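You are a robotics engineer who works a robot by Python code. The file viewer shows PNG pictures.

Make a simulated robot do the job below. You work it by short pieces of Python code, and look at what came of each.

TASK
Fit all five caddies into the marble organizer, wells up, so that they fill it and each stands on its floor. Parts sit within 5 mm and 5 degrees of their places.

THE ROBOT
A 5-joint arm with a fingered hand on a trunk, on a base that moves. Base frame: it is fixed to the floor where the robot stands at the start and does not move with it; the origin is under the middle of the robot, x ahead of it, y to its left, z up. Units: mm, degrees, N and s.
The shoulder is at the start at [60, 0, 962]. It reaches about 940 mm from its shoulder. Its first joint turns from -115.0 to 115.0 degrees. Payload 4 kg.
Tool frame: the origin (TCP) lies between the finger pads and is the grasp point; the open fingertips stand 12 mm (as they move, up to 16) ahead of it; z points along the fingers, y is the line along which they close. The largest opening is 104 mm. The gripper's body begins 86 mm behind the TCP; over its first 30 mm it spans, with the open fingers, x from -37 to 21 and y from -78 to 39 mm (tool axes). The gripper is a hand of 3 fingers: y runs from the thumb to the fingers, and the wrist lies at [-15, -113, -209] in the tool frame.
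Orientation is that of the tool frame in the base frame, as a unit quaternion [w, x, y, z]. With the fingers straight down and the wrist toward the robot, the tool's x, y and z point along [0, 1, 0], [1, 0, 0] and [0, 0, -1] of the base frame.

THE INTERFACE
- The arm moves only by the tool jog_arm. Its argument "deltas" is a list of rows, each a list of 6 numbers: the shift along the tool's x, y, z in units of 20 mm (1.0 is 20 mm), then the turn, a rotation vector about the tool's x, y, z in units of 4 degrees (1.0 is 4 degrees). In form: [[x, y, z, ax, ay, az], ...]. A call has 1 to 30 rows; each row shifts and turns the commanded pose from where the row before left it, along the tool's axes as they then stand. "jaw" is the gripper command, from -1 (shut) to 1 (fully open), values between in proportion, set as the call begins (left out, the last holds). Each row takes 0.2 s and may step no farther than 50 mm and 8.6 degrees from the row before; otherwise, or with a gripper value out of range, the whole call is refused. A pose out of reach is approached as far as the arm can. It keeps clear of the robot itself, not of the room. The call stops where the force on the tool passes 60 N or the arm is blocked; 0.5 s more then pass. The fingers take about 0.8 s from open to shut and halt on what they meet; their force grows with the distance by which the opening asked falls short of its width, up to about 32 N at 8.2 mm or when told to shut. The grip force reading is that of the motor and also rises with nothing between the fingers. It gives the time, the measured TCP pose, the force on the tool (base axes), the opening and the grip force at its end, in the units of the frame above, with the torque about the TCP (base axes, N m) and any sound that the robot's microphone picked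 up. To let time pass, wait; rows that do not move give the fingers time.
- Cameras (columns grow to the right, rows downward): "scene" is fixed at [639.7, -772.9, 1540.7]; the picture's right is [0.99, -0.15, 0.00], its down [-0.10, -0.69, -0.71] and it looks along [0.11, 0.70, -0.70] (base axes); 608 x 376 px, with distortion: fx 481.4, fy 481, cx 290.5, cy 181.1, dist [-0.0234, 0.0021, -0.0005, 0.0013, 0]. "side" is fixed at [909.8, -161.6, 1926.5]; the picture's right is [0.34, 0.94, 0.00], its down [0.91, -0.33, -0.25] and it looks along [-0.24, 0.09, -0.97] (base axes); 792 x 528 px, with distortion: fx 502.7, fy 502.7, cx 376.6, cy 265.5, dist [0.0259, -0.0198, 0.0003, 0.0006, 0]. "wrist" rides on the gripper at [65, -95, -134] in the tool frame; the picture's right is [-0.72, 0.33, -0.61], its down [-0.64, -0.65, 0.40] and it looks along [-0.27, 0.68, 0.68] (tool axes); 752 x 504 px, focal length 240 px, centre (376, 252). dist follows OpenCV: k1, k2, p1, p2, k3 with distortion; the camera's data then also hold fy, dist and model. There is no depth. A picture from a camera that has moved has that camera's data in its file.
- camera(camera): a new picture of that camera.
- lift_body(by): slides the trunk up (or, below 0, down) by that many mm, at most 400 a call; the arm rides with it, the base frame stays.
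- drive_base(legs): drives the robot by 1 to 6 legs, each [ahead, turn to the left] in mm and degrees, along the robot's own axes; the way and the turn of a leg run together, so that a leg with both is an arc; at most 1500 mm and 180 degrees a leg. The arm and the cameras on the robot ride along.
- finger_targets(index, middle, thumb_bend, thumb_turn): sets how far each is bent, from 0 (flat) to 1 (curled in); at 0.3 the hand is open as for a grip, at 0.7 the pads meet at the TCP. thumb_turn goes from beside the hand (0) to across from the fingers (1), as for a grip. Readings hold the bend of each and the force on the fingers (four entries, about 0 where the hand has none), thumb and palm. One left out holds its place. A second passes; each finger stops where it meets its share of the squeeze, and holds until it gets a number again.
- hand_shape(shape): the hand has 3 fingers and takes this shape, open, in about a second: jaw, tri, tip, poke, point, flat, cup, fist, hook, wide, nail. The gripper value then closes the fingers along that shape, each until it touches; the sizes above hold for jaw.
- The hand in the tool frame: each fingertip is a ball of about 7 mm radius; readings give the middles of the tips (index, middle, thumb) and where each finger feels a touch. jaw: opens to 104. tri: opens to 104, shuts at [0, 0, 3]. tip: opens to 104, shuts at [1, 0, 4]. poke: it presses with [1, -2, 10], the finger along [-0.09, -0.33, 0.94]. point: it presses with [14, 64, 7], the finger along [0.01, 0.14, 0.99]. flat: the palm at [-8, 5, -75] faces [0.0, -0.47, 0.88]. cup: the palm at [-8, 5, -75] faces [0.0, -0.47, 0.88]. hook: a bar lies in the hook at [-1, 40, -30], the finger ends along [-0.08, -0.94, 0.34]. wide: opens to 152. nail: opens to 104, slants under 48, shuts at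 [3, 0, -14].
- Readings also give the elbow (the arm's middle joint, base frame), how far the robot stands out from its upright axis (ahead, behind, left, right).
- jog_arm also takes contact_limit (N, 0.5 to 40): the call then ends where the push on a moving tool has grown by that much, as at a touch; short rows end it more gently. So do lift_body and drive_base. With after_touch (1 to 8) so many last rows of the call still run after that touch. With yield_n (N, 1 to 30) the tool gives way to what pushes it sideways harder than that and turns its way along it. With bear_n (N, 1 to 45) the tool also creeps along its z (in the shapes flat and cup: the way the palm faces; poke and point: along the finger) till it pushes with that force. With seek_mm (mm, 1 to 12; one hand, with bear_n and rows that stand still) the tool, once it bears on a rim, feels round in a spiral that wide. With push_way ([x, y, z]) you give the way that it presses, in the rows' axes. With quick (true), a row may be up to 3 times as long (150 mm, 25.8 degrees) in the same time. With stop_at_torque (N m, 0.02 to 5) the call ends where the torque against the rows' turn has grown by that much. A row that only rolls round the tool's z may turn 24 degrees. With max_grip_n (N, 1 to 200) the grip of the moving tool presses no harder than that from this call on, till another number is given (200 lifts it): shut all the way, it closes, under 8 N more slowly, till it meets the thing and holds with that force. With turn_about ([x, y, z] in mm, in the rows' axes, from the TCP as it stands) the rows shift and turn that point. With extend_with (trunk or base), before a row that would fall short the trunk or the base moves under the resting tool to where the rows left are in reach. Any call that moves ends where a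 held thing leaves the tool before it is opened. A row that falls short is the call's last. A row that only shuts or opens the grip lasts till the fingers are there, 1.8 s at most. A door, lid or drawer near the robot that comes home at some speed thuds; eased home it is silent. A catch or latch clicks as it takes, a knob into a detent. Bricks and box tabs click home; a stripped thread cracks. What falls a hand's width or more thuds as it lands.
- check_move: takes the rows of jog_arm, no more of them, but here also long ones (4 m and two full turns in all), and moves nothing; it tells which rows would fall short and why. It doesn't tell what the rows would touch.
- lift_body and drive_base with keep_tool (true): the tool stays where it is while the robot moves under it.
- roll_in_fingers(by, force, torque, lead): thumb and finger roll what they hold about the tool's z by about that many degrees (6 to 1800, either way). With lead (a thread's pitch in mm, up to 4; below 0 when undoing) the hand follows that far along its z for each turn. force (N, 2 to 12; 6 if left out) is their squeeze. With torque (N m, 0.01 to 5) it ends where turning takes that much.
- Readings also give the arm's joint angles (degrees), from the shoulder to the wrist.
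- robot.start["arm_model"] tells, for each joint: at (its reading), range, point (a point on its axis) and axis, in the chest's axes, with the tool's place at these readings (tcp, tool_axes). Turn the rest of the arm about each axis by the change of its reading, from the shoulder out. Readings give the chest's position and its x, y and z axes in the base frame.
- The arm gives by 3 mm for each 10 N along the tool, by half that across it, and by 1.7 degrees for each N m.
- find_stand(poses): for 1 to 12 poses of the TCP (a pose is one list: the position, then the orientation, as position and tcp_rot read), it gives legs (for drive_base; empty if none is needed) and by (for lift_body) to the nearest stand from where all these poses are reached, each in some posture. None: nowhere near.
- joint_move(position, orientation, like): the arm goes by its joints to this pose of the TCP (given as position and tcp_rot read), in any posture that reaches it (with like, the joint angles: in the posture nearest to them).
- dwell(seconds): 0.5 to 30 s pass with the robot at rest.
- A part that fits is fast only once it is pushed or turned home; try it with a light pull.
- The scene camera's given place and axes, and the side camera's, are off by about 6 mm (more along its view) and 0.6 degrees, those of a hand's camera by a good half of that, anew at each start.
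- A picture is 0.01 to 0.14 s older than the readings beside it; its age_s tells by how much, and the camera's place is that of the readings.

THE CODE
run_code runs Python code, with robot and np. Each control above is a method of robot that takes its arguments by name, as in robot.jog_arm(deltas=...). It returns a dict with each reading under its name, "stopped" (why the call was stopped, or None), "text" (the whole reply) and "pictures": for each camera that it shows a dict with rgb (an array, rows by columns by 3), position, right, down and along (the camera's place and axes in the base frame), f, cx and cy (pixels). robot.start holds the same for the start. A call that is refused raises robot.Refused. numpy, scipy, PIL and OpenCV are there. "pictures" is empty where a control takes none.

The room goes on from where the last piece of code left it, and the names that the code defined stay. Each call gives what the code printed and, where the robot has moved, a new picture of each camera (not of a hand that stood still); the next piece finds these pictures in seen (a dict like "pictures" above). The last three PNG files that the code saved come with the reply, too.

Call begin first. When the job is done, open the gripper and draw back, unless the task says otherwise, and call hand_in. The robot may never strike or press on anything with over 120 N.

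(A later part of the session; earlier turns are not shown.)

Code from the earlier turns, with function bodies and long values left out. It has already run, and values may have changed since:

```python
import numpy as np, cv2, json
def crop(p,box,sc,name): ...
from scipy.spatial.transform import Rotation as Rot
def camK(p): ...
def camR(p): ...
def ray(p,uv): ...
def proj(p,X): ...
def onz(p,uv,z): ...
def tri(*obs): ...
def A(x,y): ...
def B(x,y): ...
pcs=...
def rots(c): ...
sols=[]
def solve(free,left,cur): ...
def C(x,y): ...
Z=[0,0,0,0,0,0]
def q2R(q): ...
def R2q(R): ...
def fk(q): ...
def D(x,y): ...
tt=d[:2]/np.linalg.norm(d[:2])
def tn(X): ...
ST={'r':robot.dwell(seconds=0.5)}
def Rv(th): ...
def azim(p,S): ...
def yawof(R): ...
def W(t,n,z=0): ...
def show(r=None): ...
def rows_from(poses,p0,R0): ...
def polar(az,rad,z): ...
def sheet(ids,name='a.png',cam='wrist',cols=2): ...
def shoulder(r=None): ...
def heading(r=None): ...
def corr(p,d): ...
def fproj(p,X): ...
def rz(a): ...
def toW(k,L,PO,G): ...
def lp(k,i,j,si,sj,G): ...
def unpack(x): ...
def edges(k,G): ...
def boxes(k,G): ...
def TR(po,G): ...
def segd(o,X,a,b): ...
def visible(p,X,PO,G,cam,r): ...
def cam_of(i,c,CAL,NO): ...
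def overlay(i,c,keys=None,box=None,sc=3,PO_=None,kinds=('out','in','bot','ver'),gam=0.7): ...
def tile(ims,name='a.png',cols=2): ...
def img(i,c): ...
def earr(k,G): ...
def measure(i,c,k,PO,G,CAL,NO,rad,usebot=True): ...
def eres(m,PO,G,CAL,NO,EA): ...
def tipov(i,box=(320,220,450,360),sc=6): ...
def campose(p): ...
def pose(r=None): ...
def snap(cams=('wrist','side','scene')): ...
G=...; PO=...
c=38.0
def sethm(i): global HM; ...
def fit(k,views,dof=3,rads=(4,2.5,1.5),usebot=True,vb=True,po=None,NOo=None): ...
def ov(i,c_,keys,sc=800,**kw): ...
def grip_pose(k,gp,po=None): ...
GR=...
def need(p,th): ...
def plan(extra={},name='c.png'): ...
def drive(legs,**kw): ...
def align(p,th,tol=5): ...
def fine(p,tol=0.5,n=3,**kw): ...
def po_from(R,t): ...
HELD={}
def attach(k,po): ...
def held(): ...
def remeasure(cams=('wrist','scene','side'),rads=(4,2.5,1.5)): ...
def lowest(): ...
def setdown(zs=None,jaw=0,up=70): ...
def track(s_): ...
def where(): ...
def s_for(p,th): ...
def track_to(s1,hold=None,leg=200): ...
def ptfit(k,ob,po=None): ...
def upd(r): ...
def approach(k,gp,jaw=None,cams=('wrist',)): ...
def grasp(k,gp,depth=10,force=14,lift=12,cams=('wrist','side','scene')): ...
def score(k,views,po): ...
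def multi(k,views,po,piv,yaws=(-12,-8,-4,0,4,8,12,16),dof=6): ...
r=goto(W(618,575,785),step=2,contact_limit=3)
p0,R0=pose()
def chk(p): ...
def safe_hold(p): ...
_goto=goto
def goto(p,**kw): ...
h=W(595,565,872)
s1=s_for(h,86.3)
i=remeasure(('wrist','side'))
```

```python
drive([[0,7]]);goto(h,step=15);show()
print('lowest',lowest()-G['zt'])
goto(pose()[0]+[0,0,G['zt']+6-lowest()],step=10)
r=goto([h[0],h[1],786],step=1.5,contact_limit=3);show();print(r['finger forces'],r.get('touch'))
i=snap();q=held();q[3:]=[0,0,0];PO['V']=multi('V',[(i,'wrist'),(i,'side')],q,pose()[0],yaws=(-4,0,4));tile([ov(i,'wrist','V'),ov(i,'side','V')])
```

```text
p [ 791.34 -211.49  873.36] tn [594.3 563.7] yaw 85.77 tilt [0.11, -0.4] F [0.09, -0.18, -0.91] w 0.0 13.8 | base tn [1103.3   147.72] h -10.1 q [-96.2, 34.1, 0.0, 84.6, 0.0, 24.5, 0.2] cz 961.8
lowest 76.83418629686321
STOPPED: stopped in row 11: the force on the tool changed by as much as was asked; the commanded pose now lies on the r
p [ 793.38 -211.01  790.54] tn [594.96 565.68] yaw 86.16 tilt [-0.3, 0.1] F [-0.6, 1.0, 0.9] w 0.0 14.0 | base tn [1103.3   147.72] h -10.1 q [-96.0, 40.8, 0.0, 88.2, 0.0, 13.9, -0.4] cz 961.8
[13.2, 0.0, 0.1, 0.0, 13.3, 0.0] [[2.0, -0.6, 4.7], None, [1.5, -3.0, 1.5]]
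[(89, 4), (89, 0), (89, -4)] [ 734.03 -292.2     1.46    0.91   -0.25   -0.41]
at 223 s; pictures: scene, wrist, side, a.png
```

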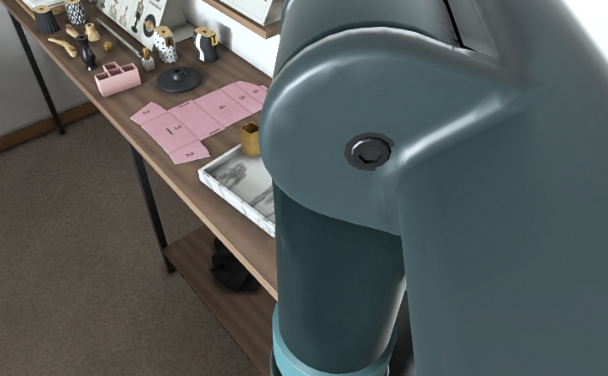

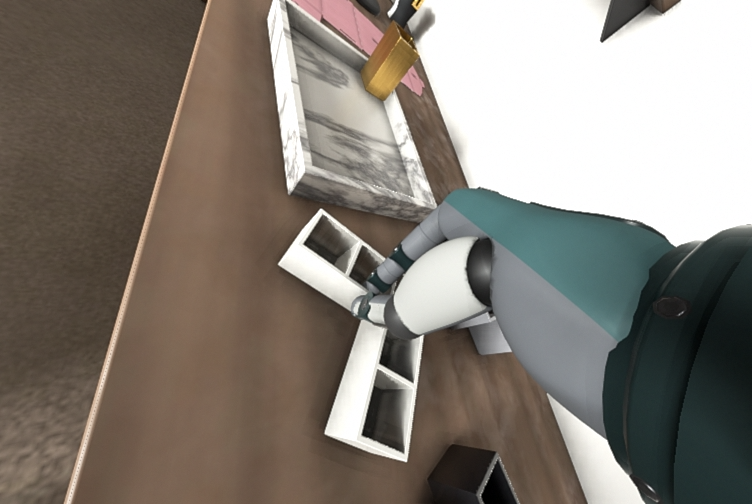

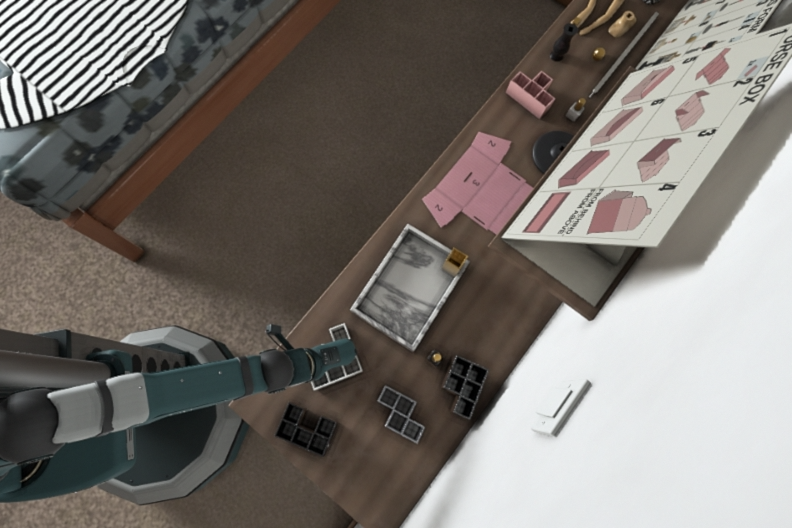

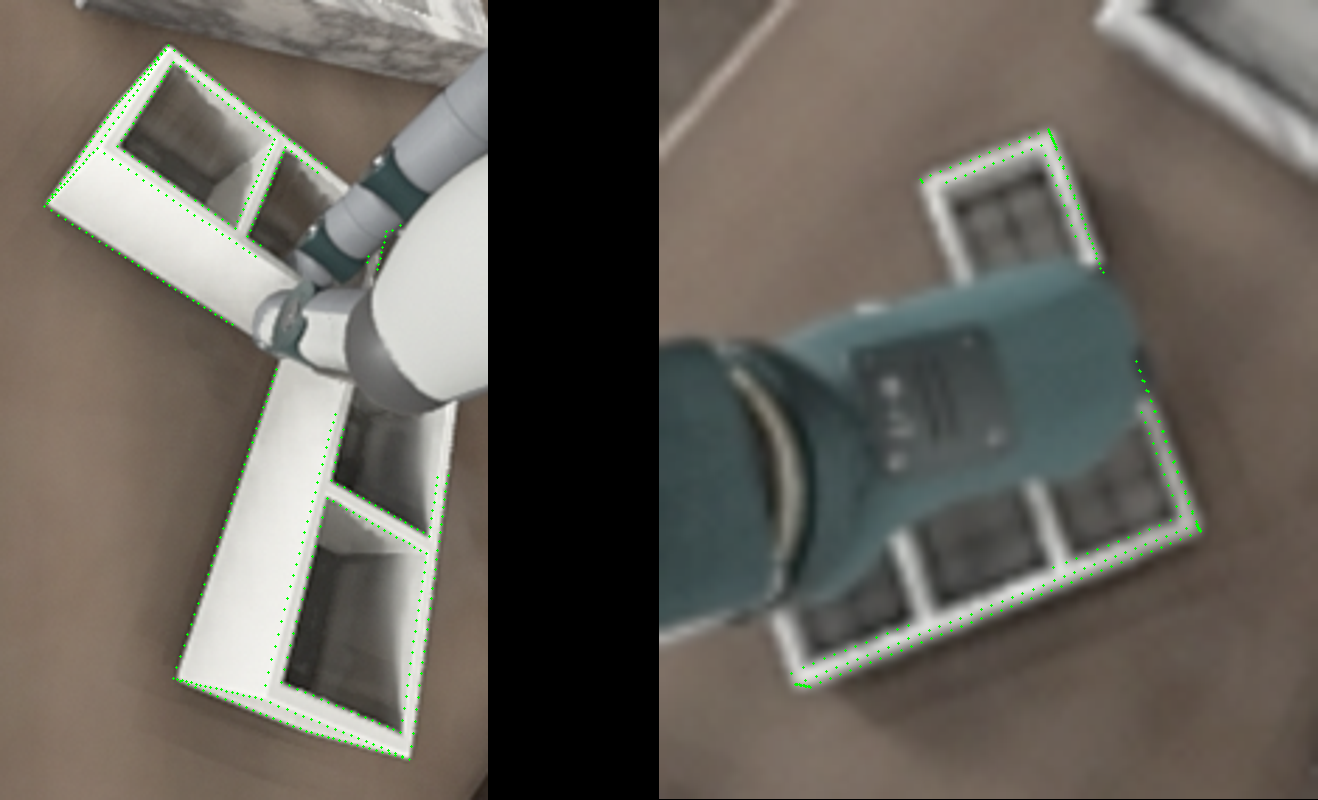

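```python
def release(jaw,up=70,cams=('wrist','side')):
    k=HELD['k'];PO[k]=PO[k][:3]
    upd(robot.jog_arm(deltas=[Z]*5,jaw=jaw));print('open',ST['r']['grip_width'],ST['r']['finger forces'])
    r=goto(pose()[0]+[0,0,25],step=5,contact_limit=4)
    if r['stopped']: show();return snap()
    goto(pose()[0]+[0,0,up-25]);HELD.clear()
    i=snap();PO[k]=fit(k,[(i,c_) for c_ in cams]);return i
release(-0.72,up=110)
upd(robot.hand_shape(shape='jaw'));upd(robot.jog_arm(deltas=[Z]*4,jaw=0))
drive([[0,-7]])
gp=GR['V'][1];p,th=grip_pose('V',gp);s1=s_for(p,th)
if track_to(s1,hold=W(640,570,900),leg=220):
    i=approach('V',gp,cams=('wrist','side','scene'));tile([ov(i,'wrist','V'),ov(i,'scene','V')])
```

```text
open 16.0 [0.1, 0.0, 0.0, 0.1, 0.1, 0.1]
V [ 734.25 -292.45    1.17] n [152, 55] med|r| 0.16
track s -528 radius 617 q1 -60 err 0.0
at [-529.2   -0.3   -0.1]
align rest [  0.8 616.9]
V [ 734.94 -292.3     1.28] n [135, 40, 91] med|r| 0.31
p [ 828.27 -232.61  817.4 ] tn [631.63 584.11] yaw 1.07 tilt [-0.11, -0.1] F [-0.16, 0.12, 0.17] w 51.9 0.0 | base tn [271.03  45.04] h -58.5 q [-59.6, 31.9, 0.0, 98.8, 0.0, 12.4, -0.1] cz 962.3
yaw wanted 1.278476633616151 stands out [410.0, 286.0, 597.0, 326.0]
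V [ 734.06 -292.71    1.13] n [130] med|r| 0.18
at 254 s; pictures: scene, wrist, side, a.png
```

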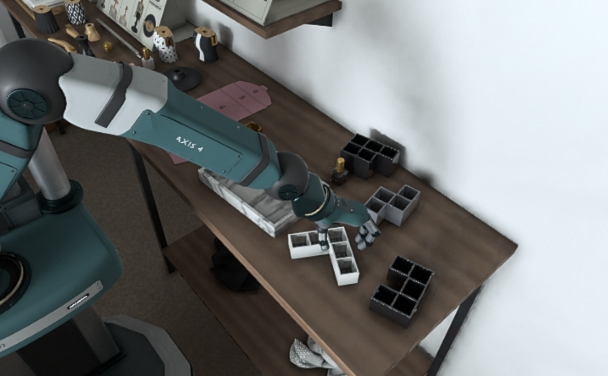

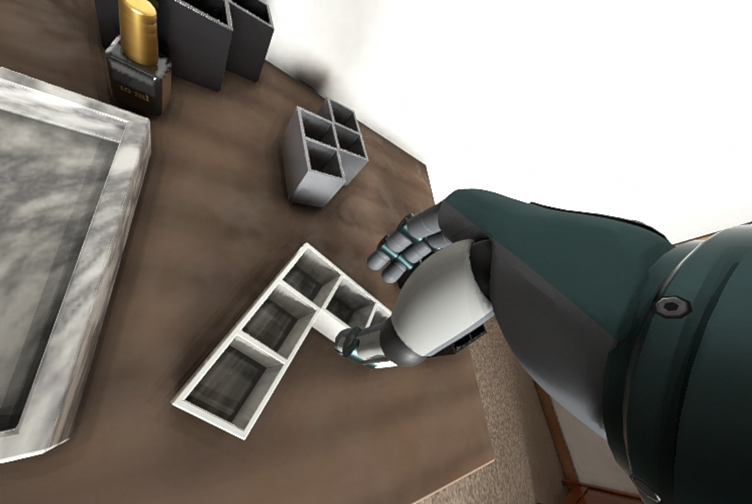

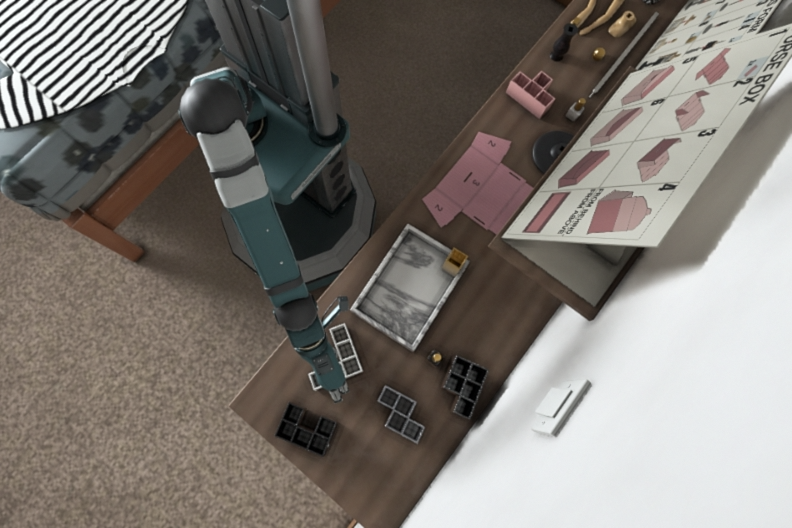

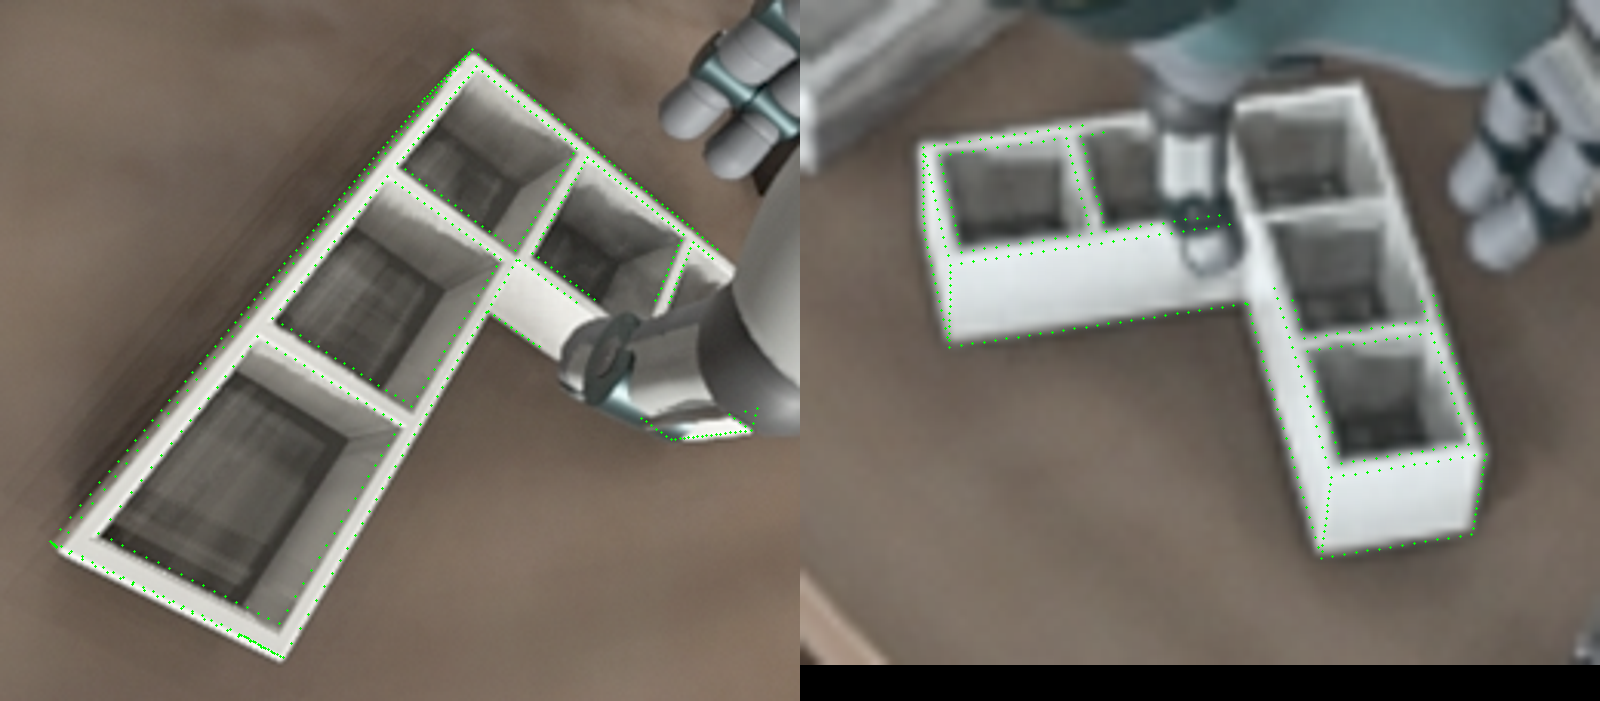

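```python
i=grasp('V',gp,depth=9,force=16)
assert HELD and ST['r']['grip_width']>28
h=W(610,580,G['zt']+G['hV']-9+70);goto(pose()[0]*[1,1,0]+[0,0,h[2]],step=15)
s1=s_for(W(600,585),90.)
track_to(s1,hold=h,leg=160);show();i=remeasure(('wrist','side'));plan();tile([ov(i,'wrist','V'),ov(i,'side','V')])
```

```text
p [ 826.74 -231.14  785.43] tn [629.58 583.58] yaw 1.07 tilt [0.01, -0.06] F [0.15, -0.15, -0.06] w 32.5 16.5 | base tn [271.03  45.04] h -58.5 q [-59.7, 35.1, 0.0, 99.6, 0.0, 8.4, 0.0] cz 962.3
[[5.2, 22.5, 4.5], [-11.5, 22.7, 3.5], [0.3, -24.4, 2.9]] [8.9, 4.8, 0.1, 0.1, 13.8, 0.0] [[5.6, 18.2, 3.9], [-10.6, 17.2, 3.2], [0.1, -19.2, 3.1]]
p [ 828.55 -231.44  797.67] tn [630.78 584.96] yaw 1.08 tilt [-0.08, 0.02] F [0.04, 0.19, -1.17] w 32.4 16.1 | base tn [271.03  45.04] h -58.5 q [-59.7, 33.8, 0.0, 99.3, 0.0, 9.9, 0.0] cz 962.3
[9.0, 4.9, 0.1, 0.0, 13.8, 0.1] [[5.8, 18.3, 4.3], [-10.7, 17.9, 3.9], [-0.3, -18.6, 2.8]]
V [ 732.57 -291.84    0.23   15.54   -2.29    0.21] n [119, 28, 46] med|r| 0.19
  change vs predicted [-4.22  0.81 -1.05  3.35 -2.2   0.29]
track s 386 radius 671 q1 -99 err 0.1
at [384.7   0.2   0. ]
p [ 814.67 -217.07  856.53] tn [611.27 580.65] yaw 89.74 tilt [-0.08, -0.13] F [-0.14, -0.07, -1.0] w 31.6 16.2 | base tn [1140.57  198.3 ] h -9.3 q [-99.1, 35.1, 0.0, 85.9, 0.0, 21.9, -0.1] cz 960.6
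V [ 875.53 -312.69   90.28   74.16   -3.22   -0.19] n [110, 10] med|r| 0.12
  change vs predicted [ 2.73  1.81  1.39 -0.49 -0.93 -0.54]
at 284 s; pictures: scene, wrist, side, c.png, a.png
```

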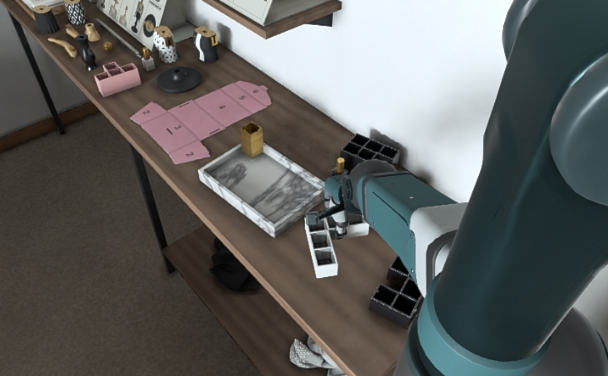

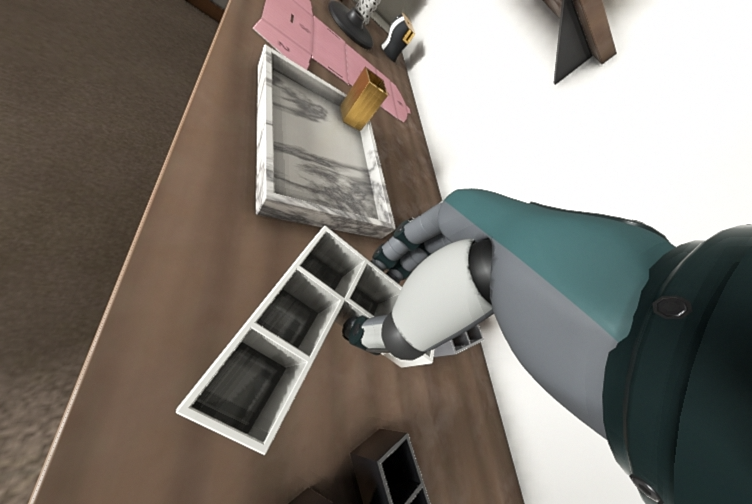

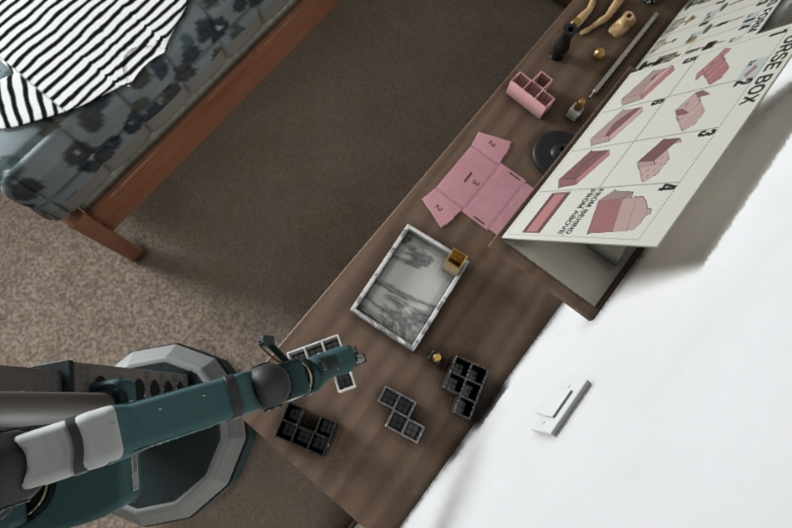

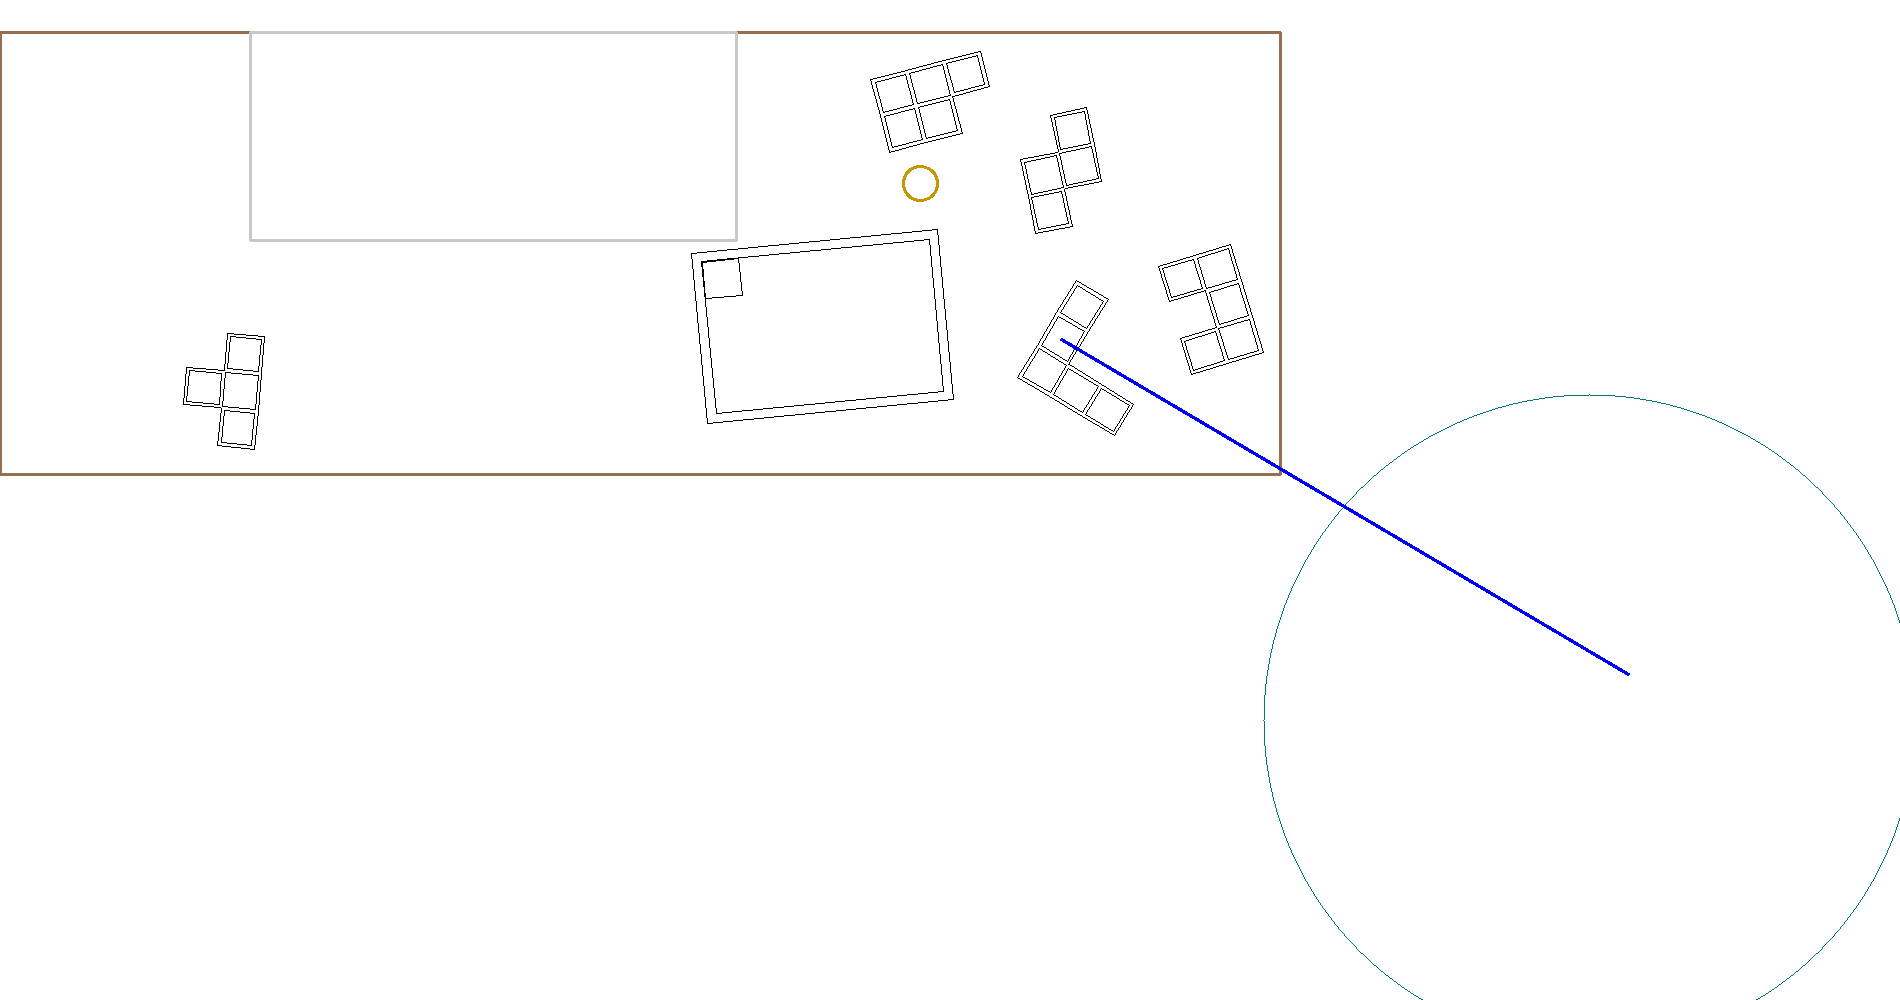

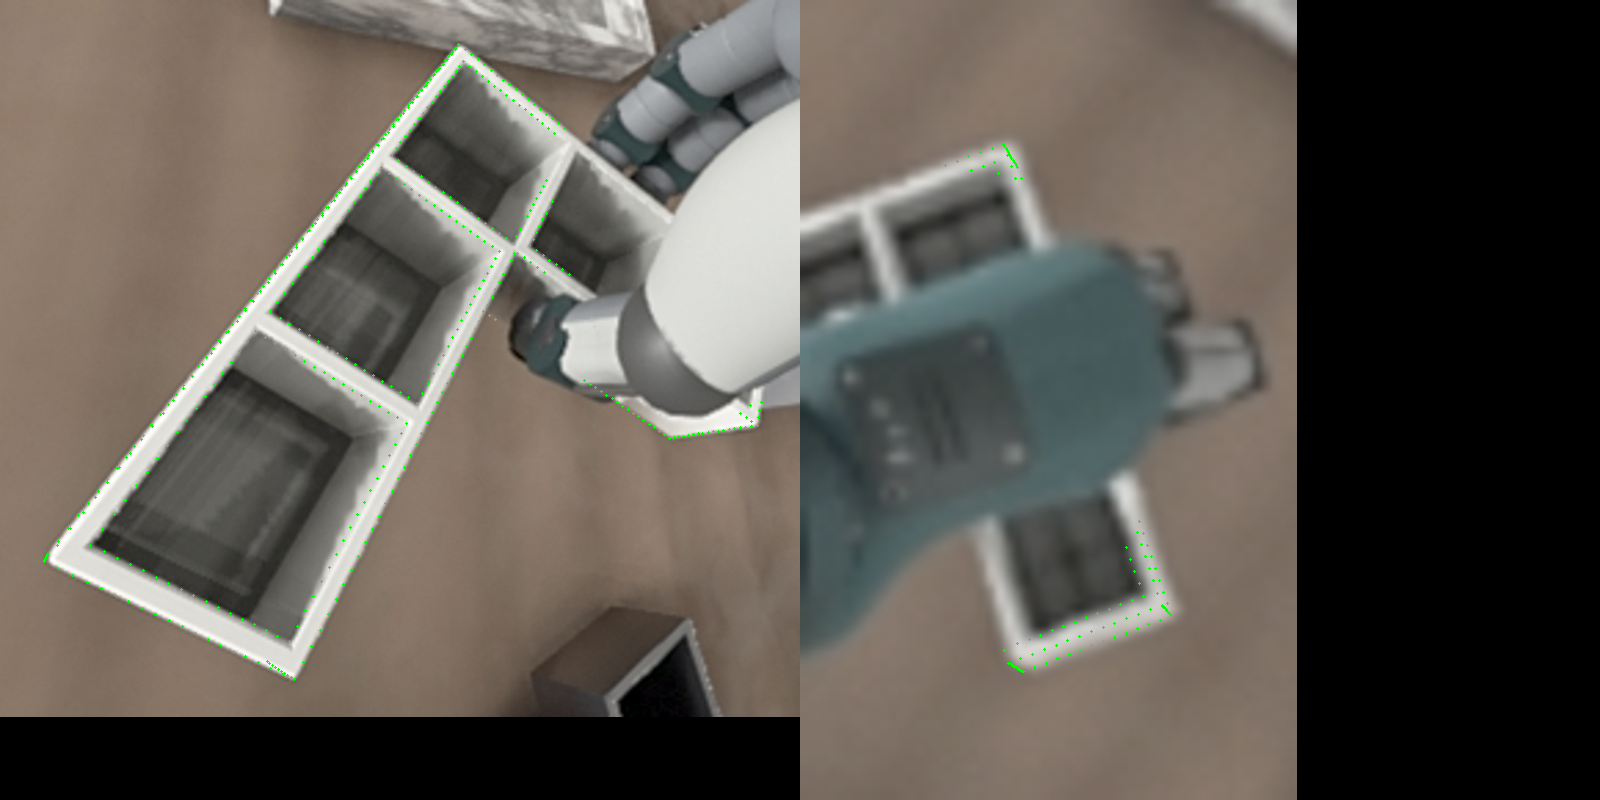

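```python
def lower(zs=None,lim=3):
    zs=G['zt'] if zs is None else zs
    goto(pose()[0]+[0,0,zs+6-lowest()],step=10)
    r=goto(pose()[0]+[0,0,-20],step=1.5,contact_limit=lim);show();print('lowest',lowest()-zs)
    assert r['stopped']
    k=HELD['k'];i=snap();q=held();PO[k]=fit(k,[(i,'wrist'),(i,'side')],dof=6,po=q[:3]+[zs-G['zt'],0,0]);return i
goto(W(605,590,pose()[0][2]));lower();release(0,up=110)
gp=(1.56,2.5,270);p,th=grip_pose('V',gp);s1=s_for(p,th)
if track_to(s1,hold=W(640,570,900),leg=220):
    i=approach('V',gp,cams=('wrist',));tile([ov(i,'wrist','V'),ov(i,'scene','V')])
```

```text
STOPPED: stopped in row 9: the force on the tool changed by as much as was asked; the commanded pose now lies on the ro
p [ 819.73 -205.86  786.24] tn [604.36 590.84] yaw 89.21 tilt [0.05, 0.09] F [0.5, 0.3, -0.1] w 31.1 15.9 | base tn [1140.57  198.3 ] h -9.3 q [-98.7, 42.7, 0.0, 85.6, 0.0, 14.6, 0.1] cz 960.6
lowest -2.752202233070193
V [ 877.52 -302.66   89.11    0.97   -0.29   -0.13] n [100, 14] med|r| 0.13
open 52.6 [0.0, 0.0, 0.0, 0.0, 0.0, 0.0]
V [ 875.89 -302.81   89.12] n [166, 15] med|r| 0.12
track s -542 radius 577 q1 -58 err 0.1
at [-539.9   -1.8    0. ]
align rest [ -2.2 578.5]
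V [ 875.58 -303.38   88.91] n [142] med|r| 0.15
p [ 781.77 -241.31  817.79] tn [614.71 539.94] yaw -0.72 tilt [0.13, -0.19] F [-0.21, 0.05, 0.25] w 52.9 0.1 | base tn [258.53  46.85] h -58.4 q [-57.8, 26.4, 0.0, 107.9, 0.0, 8.9, 0.1] cz 961.5
yaw wanted -1.0889594000236684 stands out [407.0, 286.0, 553.0, 326.0]
V [ 875.63 -303.52   88.93] n [120] med|r| 0.09
at 318 s; pictures: scene, wrist, side, a.png
```

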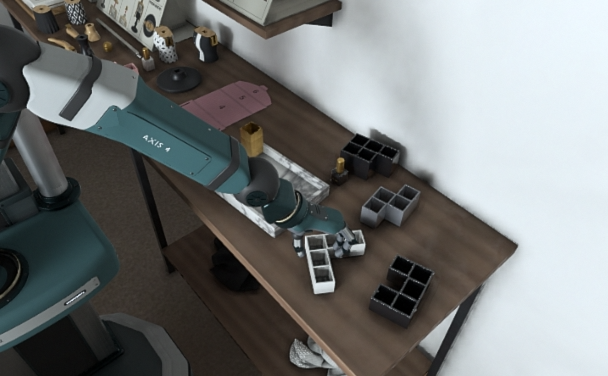

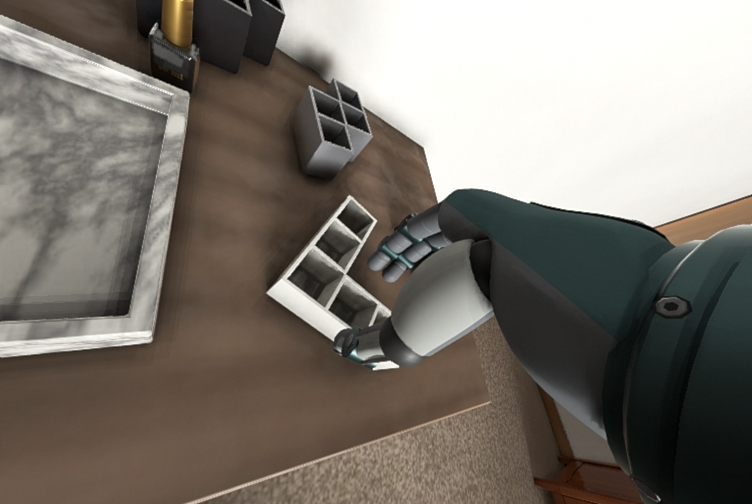

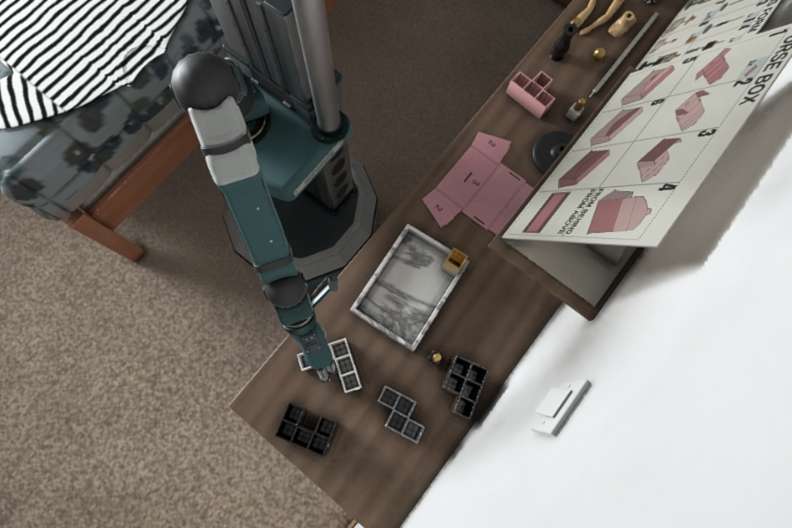

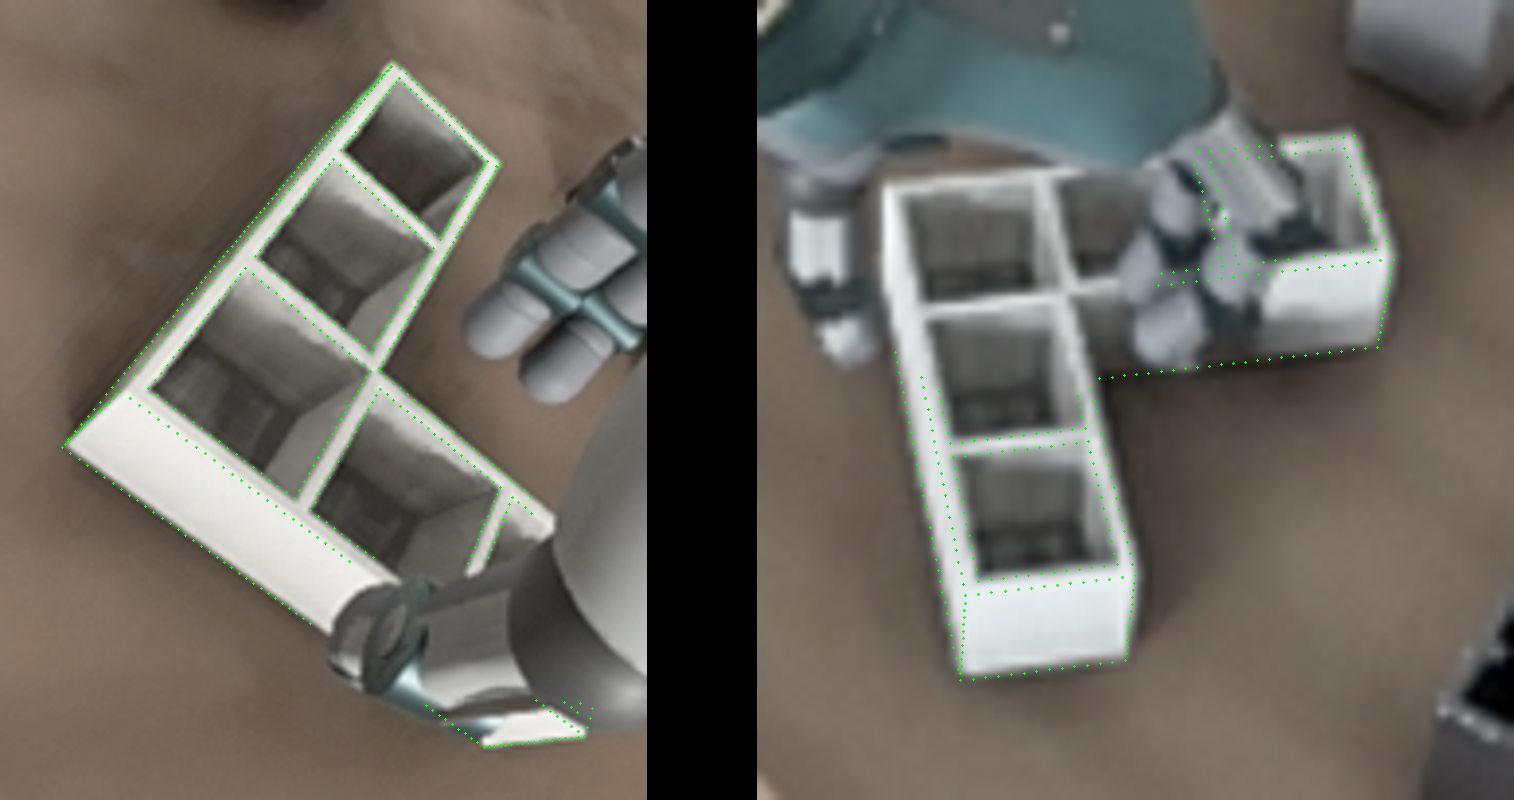

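```python
SOL=sols[0]
def target(k,du=0,dv=0,dz=0):
    rot,cells=SOL[k];Rr=rz(rot);cen=(np.c_[np.array(pcs[k])+.5,np.zeros(len(cells))]@Rr.T).mean(0)[:2]
    o=(np.array(list(cells))+.5).mean(0)-cen;RO,tO=TR(PO['O'][:3],G)
    return RO@Rr,tO+RO@[o[0]*c+du,o[1]*c+dv,G['hf']+dz]
def com(k): return np.r_[(np.array(pcs[k])+.5).mean(0)*c,0]
def err(k,po=None):
    R,t=TR(po or PO[k],G);Rt,tg=target(k);RO=rz(PO['O'][2]);e=RO.T@(R@com(k)+t-Rt@com(k)-tg);a=RO.T@np.degrees(Rot.from_matrix(R@Rt.T).as_rotvec())
    print(k,'off: du %.2f dv %.2f dz %.2f | about u %.2f v %.2f yaw %.2f'%(*e,*a));return e,a
AX=np.array([0,.602,.7986]);AX/=np.linalg.norm(AX);WR=np.array([-15.07,-113.4,-209.2])
def tool_for(Rp,tp): R=Rp@HELD['R'].T;return tp-R@HELD['t'],R
def need2(p,R):
    a=R@AX;e=a[:2]/np.linalg.norm(a[:2]);ep=np.array([-e[1],e[0]]);hv=np.array(ST['r']['chest axes'][0][:2])
    return ((p+R@WR-shoulder())[:2]@ep)/(hv@ep)
def feas(p,R,piv,wt=(1,1,.6)):
    wt=np.array(wt,float)
    def g(w):
        M=Rot.from_rotvec(w).as_matrix();p2,R2=piv+M@(p-piv),M@R;a=R2@AX;d=(p2+R2@WR-shoulder())[:2];return (a[0]*d[1]-a[1]*d[0])/np.linalg.norm(d),p2,R2
    w=np.zeros(3)
    for _ in range(3):
        g0=g(w)[0];J=np.array([(g(w+1e-4*e_)[0]-g0)/1e-4 for e_ in np.eye(3)]);w=w-g0*J*wt**2/(J**2*wt**2).sum()
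    return g(w)[1:]
def goto_pose(p,R,step=10,settle=2,**kw):
    p0,R0=pose();rv=Rot.from_matrix(R@R0.T).as_rotvec();n=int(max(1,np.ceil(np.linalg.norm(p-p0)/step),np.ceil(np.degrees(np.linalg.norm(rv))/3)))
    ps=[]
    for j in range(1,n+1):
        q=p0+(p-p0)*j/n;Rq=Rot.from_rotvec(rv*j/n).as_matrix()@R0;ps.append((q,Rq) if j==n else feas(q,Rq,q,(.01,.01,1)))
    rows=rows_from(ps,p0,R0)+[Z]*settle
    for j in range(0,len(rows),30):
        r=upd(robot.jog_arm(deltas=rows[j:j+30],**kw))
        if r.get('stopped'): return r
    if np.linalg.norm(pose()[0]-p)>6: print(r['text']);raise RuntimeError('fell short')
    return r
def put(du,dv,dz,wt=(1,1,.6),**kw):
    k=HELD['k'];Rp,tp=target(k,du,dv,dz);p,R=tool_for(Rp,tp);p,R=feas(p,R,Rp@com(k)+tp,wt);r=goto_pose(p,R,**kw);PO[k]=held();return r
def align2(du=0,dv=0,tol=2.5):
    for _ in range(4):
        d=need2(*tool_for(*target(HELD['k'],du,dv)))
        if abs(d)<tol: break
        drive([[d,0]])
    print('align rest %.1f'%need2(*tool_for(*target(HELD['k'],du,dv))))
i=grasp('V',gp,depth=4,force=18)
assert HELD and ST['r']['grip_width']>28
goto(pose()[0]+[0,0,75],step=15);p,R=tool_for(*target('V',44,4));print(tn(p),need2(p,R))
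goto([p[0]+30*tt[0],p[1]+30*tt[1],pose()[0][2]],step=20);show();i=remeasure();print(need2(*tool_for(*target('V',44,4))),need2(*tool_for(*target('V'))))
tile([ov(i,'wrist','VO',sc=900),ov(i,'scene','VO',sc=900)])
```

```text
p [ 780.77 -239.31  789.87] tn [612.48 540.13] yaw -0.74 tilt [0.06, -0.3] F [0.27, -0.02, -0.01] w 30.2 18.5 | base tn [258.53  46.85] h -58.4 q [-57.9, 29.4, 0.0, 108.7, 0.0, 5.2, 0.1] cz 961.5
[[7.1, 20.7, 4.1], [-11.6, 22.0, 3.5], [-0.3, -25.0, 2.8]] [11.8, 5.6, 0.0, 0.0, 17.3, 0.1] [[5.9, 16.7, 4.5], [-11.2, 16.8, 4.0], [-0.6, -20.4, 2.9]]
p [ 781.21 -241.97  803.01] tn [614.97 539.11] yaw -0.80 tilt [0.05, 0.26] F [0.14, -0.29, -0.74] w 30.2 17.7 | base tn [258.53  46.85] h -58.4 q [-57.8, 27.9, 0.0, 108.8, 0.0, 6.1, 0.0] cz 961.5
[11.6, 5.9, 0.0, 0.1, 17.4, 0.0] [[6.3, 16.9, 4.3], [-11.3, 16.9, 3.0], [0.2, -19.7, 3.3]]
V [ 875.22 -303.51   89.96   15.29   -0.66    1.6 ] n [105, 51, 51] med|r| 0.14
  change vs predicted [-0.99  2.65  1.11  1.2  -0.1   1.59]
[360.93 540.35] 118.42994531663008
p [666.29 -50.9  879.  ] tn [392.02 541.16] yaw 21.90 tilt [-0.22, -0.06] F [-0.56, 0.37, -0.95] w 30.2 17.7 | base tn [258.53  46.85] h -58.4 q [-80.0, 9.9, 0.0, 120.6, 0.0, 12.5, -0.5] cz 961.5
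V [777.08 -71.46 112.67  90.11  -0.44   1.71] n [100, 46, 44] med|r| 0.16
  change vs predicted [ 0.39  0.1   0.   -0.92 -0.09 -0.16]
116.35988566564679 71.97751687037007
at 330 s; pictures: scene, wrist, side, a.png
```

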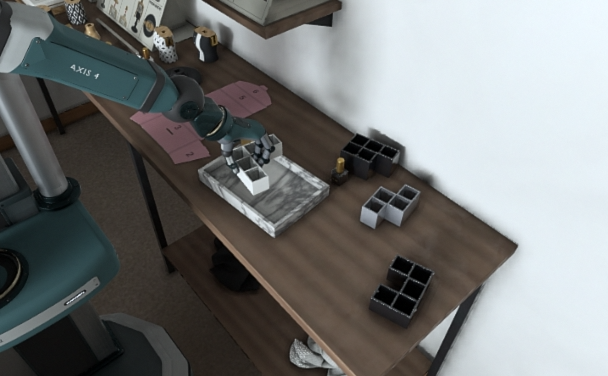

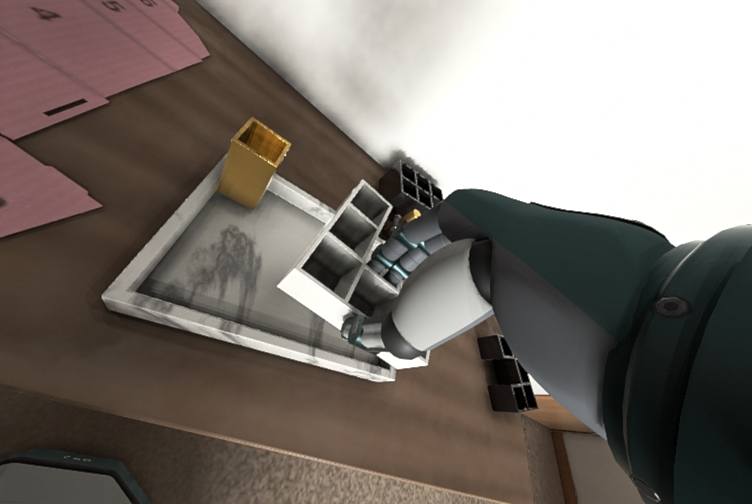

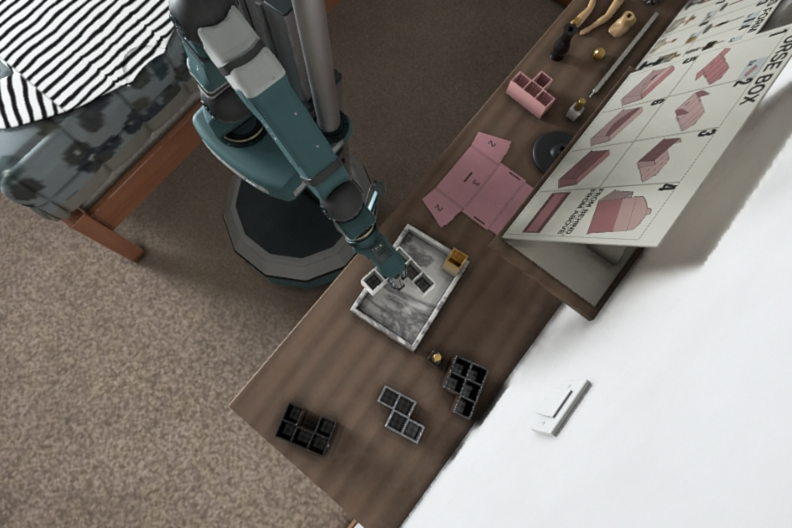

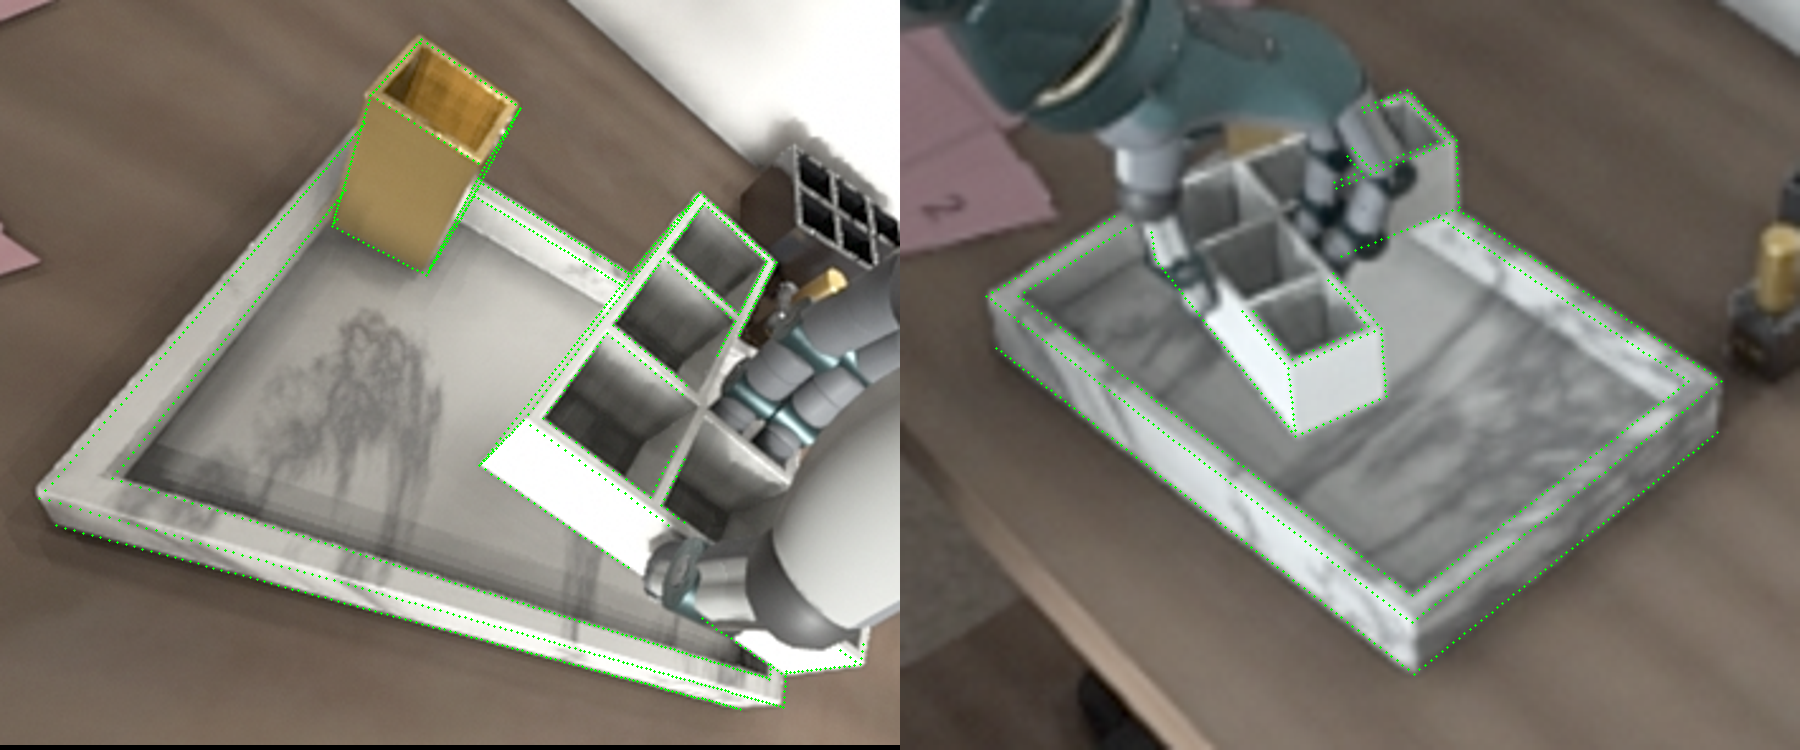

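```python
goto(W(330,540,885));align2(2,0);put(2,-4,80);show();err('V')
def rel(p0,R0):
    p,R=pose();return np.r_[R0.T@(p-p0),np.degrees(Rot.from_matrix(R0.T@R).as_rotvec())]
p0,R0=pose();cum=np.zeros(3)
for d in [(0,0,0),(0,0,0),(0,0,1),(0,0,1),(0,0,3),(0,0,-3),(0,0,-2),(0,1,0),(0,1,0),(0,-1,0),(0,-1,0),(1,0,0),(1,0,0),(-1,0,0),(-1,0,0),(0,0,0)]:
    a=np.degrees(d[0]/490.)
    upd(robot.jog_arm(deltas=[[d[0]/20,d[1]/20,d[2]/20,0,0,-a/4]]+[Z]*2));cum+=d
    e=rel(p0,R0);print(d,e[:3]-cum,e[3:],ST['r']['joint angles'])
```

```text
align rest -1.4
p [617.28   3.54 884.77] tn [319.99 527.88] yaw 36.07 tilt [1.55, -0.24] F [-0.83, 0.01, -0.54] w 30.1 18.3 | base tn [334.39  45.21] h -58.4 q [-96.8, 7.5, 0.0, 122.4, 0.0, 13.4, 2.7] cz 962.0
V off: du 2.23 dv -3.92 dz 79.79 | about u 0.28 v 0.06 yaw -0.25
(0, 0, 0) [0.53 0.3  0.51] [ 0.11  0.11 -0.13] [-96.9, 7.3, 0.0, 122.4, 0.0, 13.5, 2.7]
(0, 0, 0) [0.52 0.3  0.5 ] [ 0.11  0.11 -0.12] [-96.9, 7.3, 0.0, 122.4, 0.0, 13.5, 2.7]
(0, 0, 1) [ 0.41 -0.06 -1.36] [ 0.01  0.11 -0.1 ] [-96.9, 7.5, 0.0, 122.4, 0.0, 13.3, 2.7]
(0, 0, 1) [ 0.26  0.1  -1.87] [ 0.01  0.1  -0.09] [-96.9, 7.6, 0.0, 122.4, 0.0, 13.3, 2.7]
(0, 0, 3) [ 0.22  0.06 -1.65] [-0.05  0.03 -0.02] [-96.8, 7.8, 0.0, 122.7, 0.0, 12.6, 2.6]
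(0, 0, -3) [ 0.19 -0.81 -0.68] [ 0.13  0.09 -0.11] [-96.8, 7.5, 0.0, 122.6, 0.0, 13.1, 2.7]
(0, 0, -2) [-0.37 -0.82 -2.  ] [ 0.02 -0.02 -0.03] [-96.8, 7.4, 0.0, 122.5, 0.0, 13.4, 2.7]
(0, 1, 0) [-0.34 -0.24 -1.16] [ 0.06 -0.03 -0.04] [-96.7, 7.5, 0.0, 122.3, 0.0, 13.4, 2.6]
(0, 1, 0) [ 0.2   0.09 -0.72] [ 0.14 -0.04 -0.07] [-96.8, 7.6, 0.0, 122.1, 0.0, 13.5, 2.7]
(0, -1, 0) [ 0.1  -0.49 -1.56] [-0.02 -0.03  0.06] [-96.8, 7.5, 0.0, 122.3, 0.0, 13.5, 2.7]
(0, -1, 0) [-0.4  -1.22 -1.75] [ 0.16 -0.   -0.07] [-96.8, 7.3, 0.0, 122.5, 0.0, 13.3, 2.6]
(1, 0, 0) [-0.23 -0.91  0.45] [ 0.06  0.13 -0.11] [-96.9, 7.3, 0.0, 122.5, 0.0, 13.4, 2.8]
(1, 0, 0) [-0.2   0.23 -0.06] [ 0.19 -0.09 -0.47] [-97.1, 7.5, 0.0, 122.3, 0.0, 13.5, 2.5]
(-1, 0, 0) [ 0.18 -0.11 -0.36] [ 0.23 -0.14 -0.48] [-97.0, 7.4, 0.0, 122.4, 0.0, 13.5, 2.4]
(-1, 0, 0) [-0.95 -0.03  0.31] [ 0.26 -0.26 -0.43] [-96.8, 7.4, 0.0, 122.3, 0.0, 13.6, 2.3]
(0, 0, 0) [-0.95 -0.05  0.33] [ 0.27 -0.26 -0.43] [-96.8, 7.4, 0.0, 122.3, 0.0, 13.6, 2.3]
at 346 s; pictures: scene, wrist, side
```

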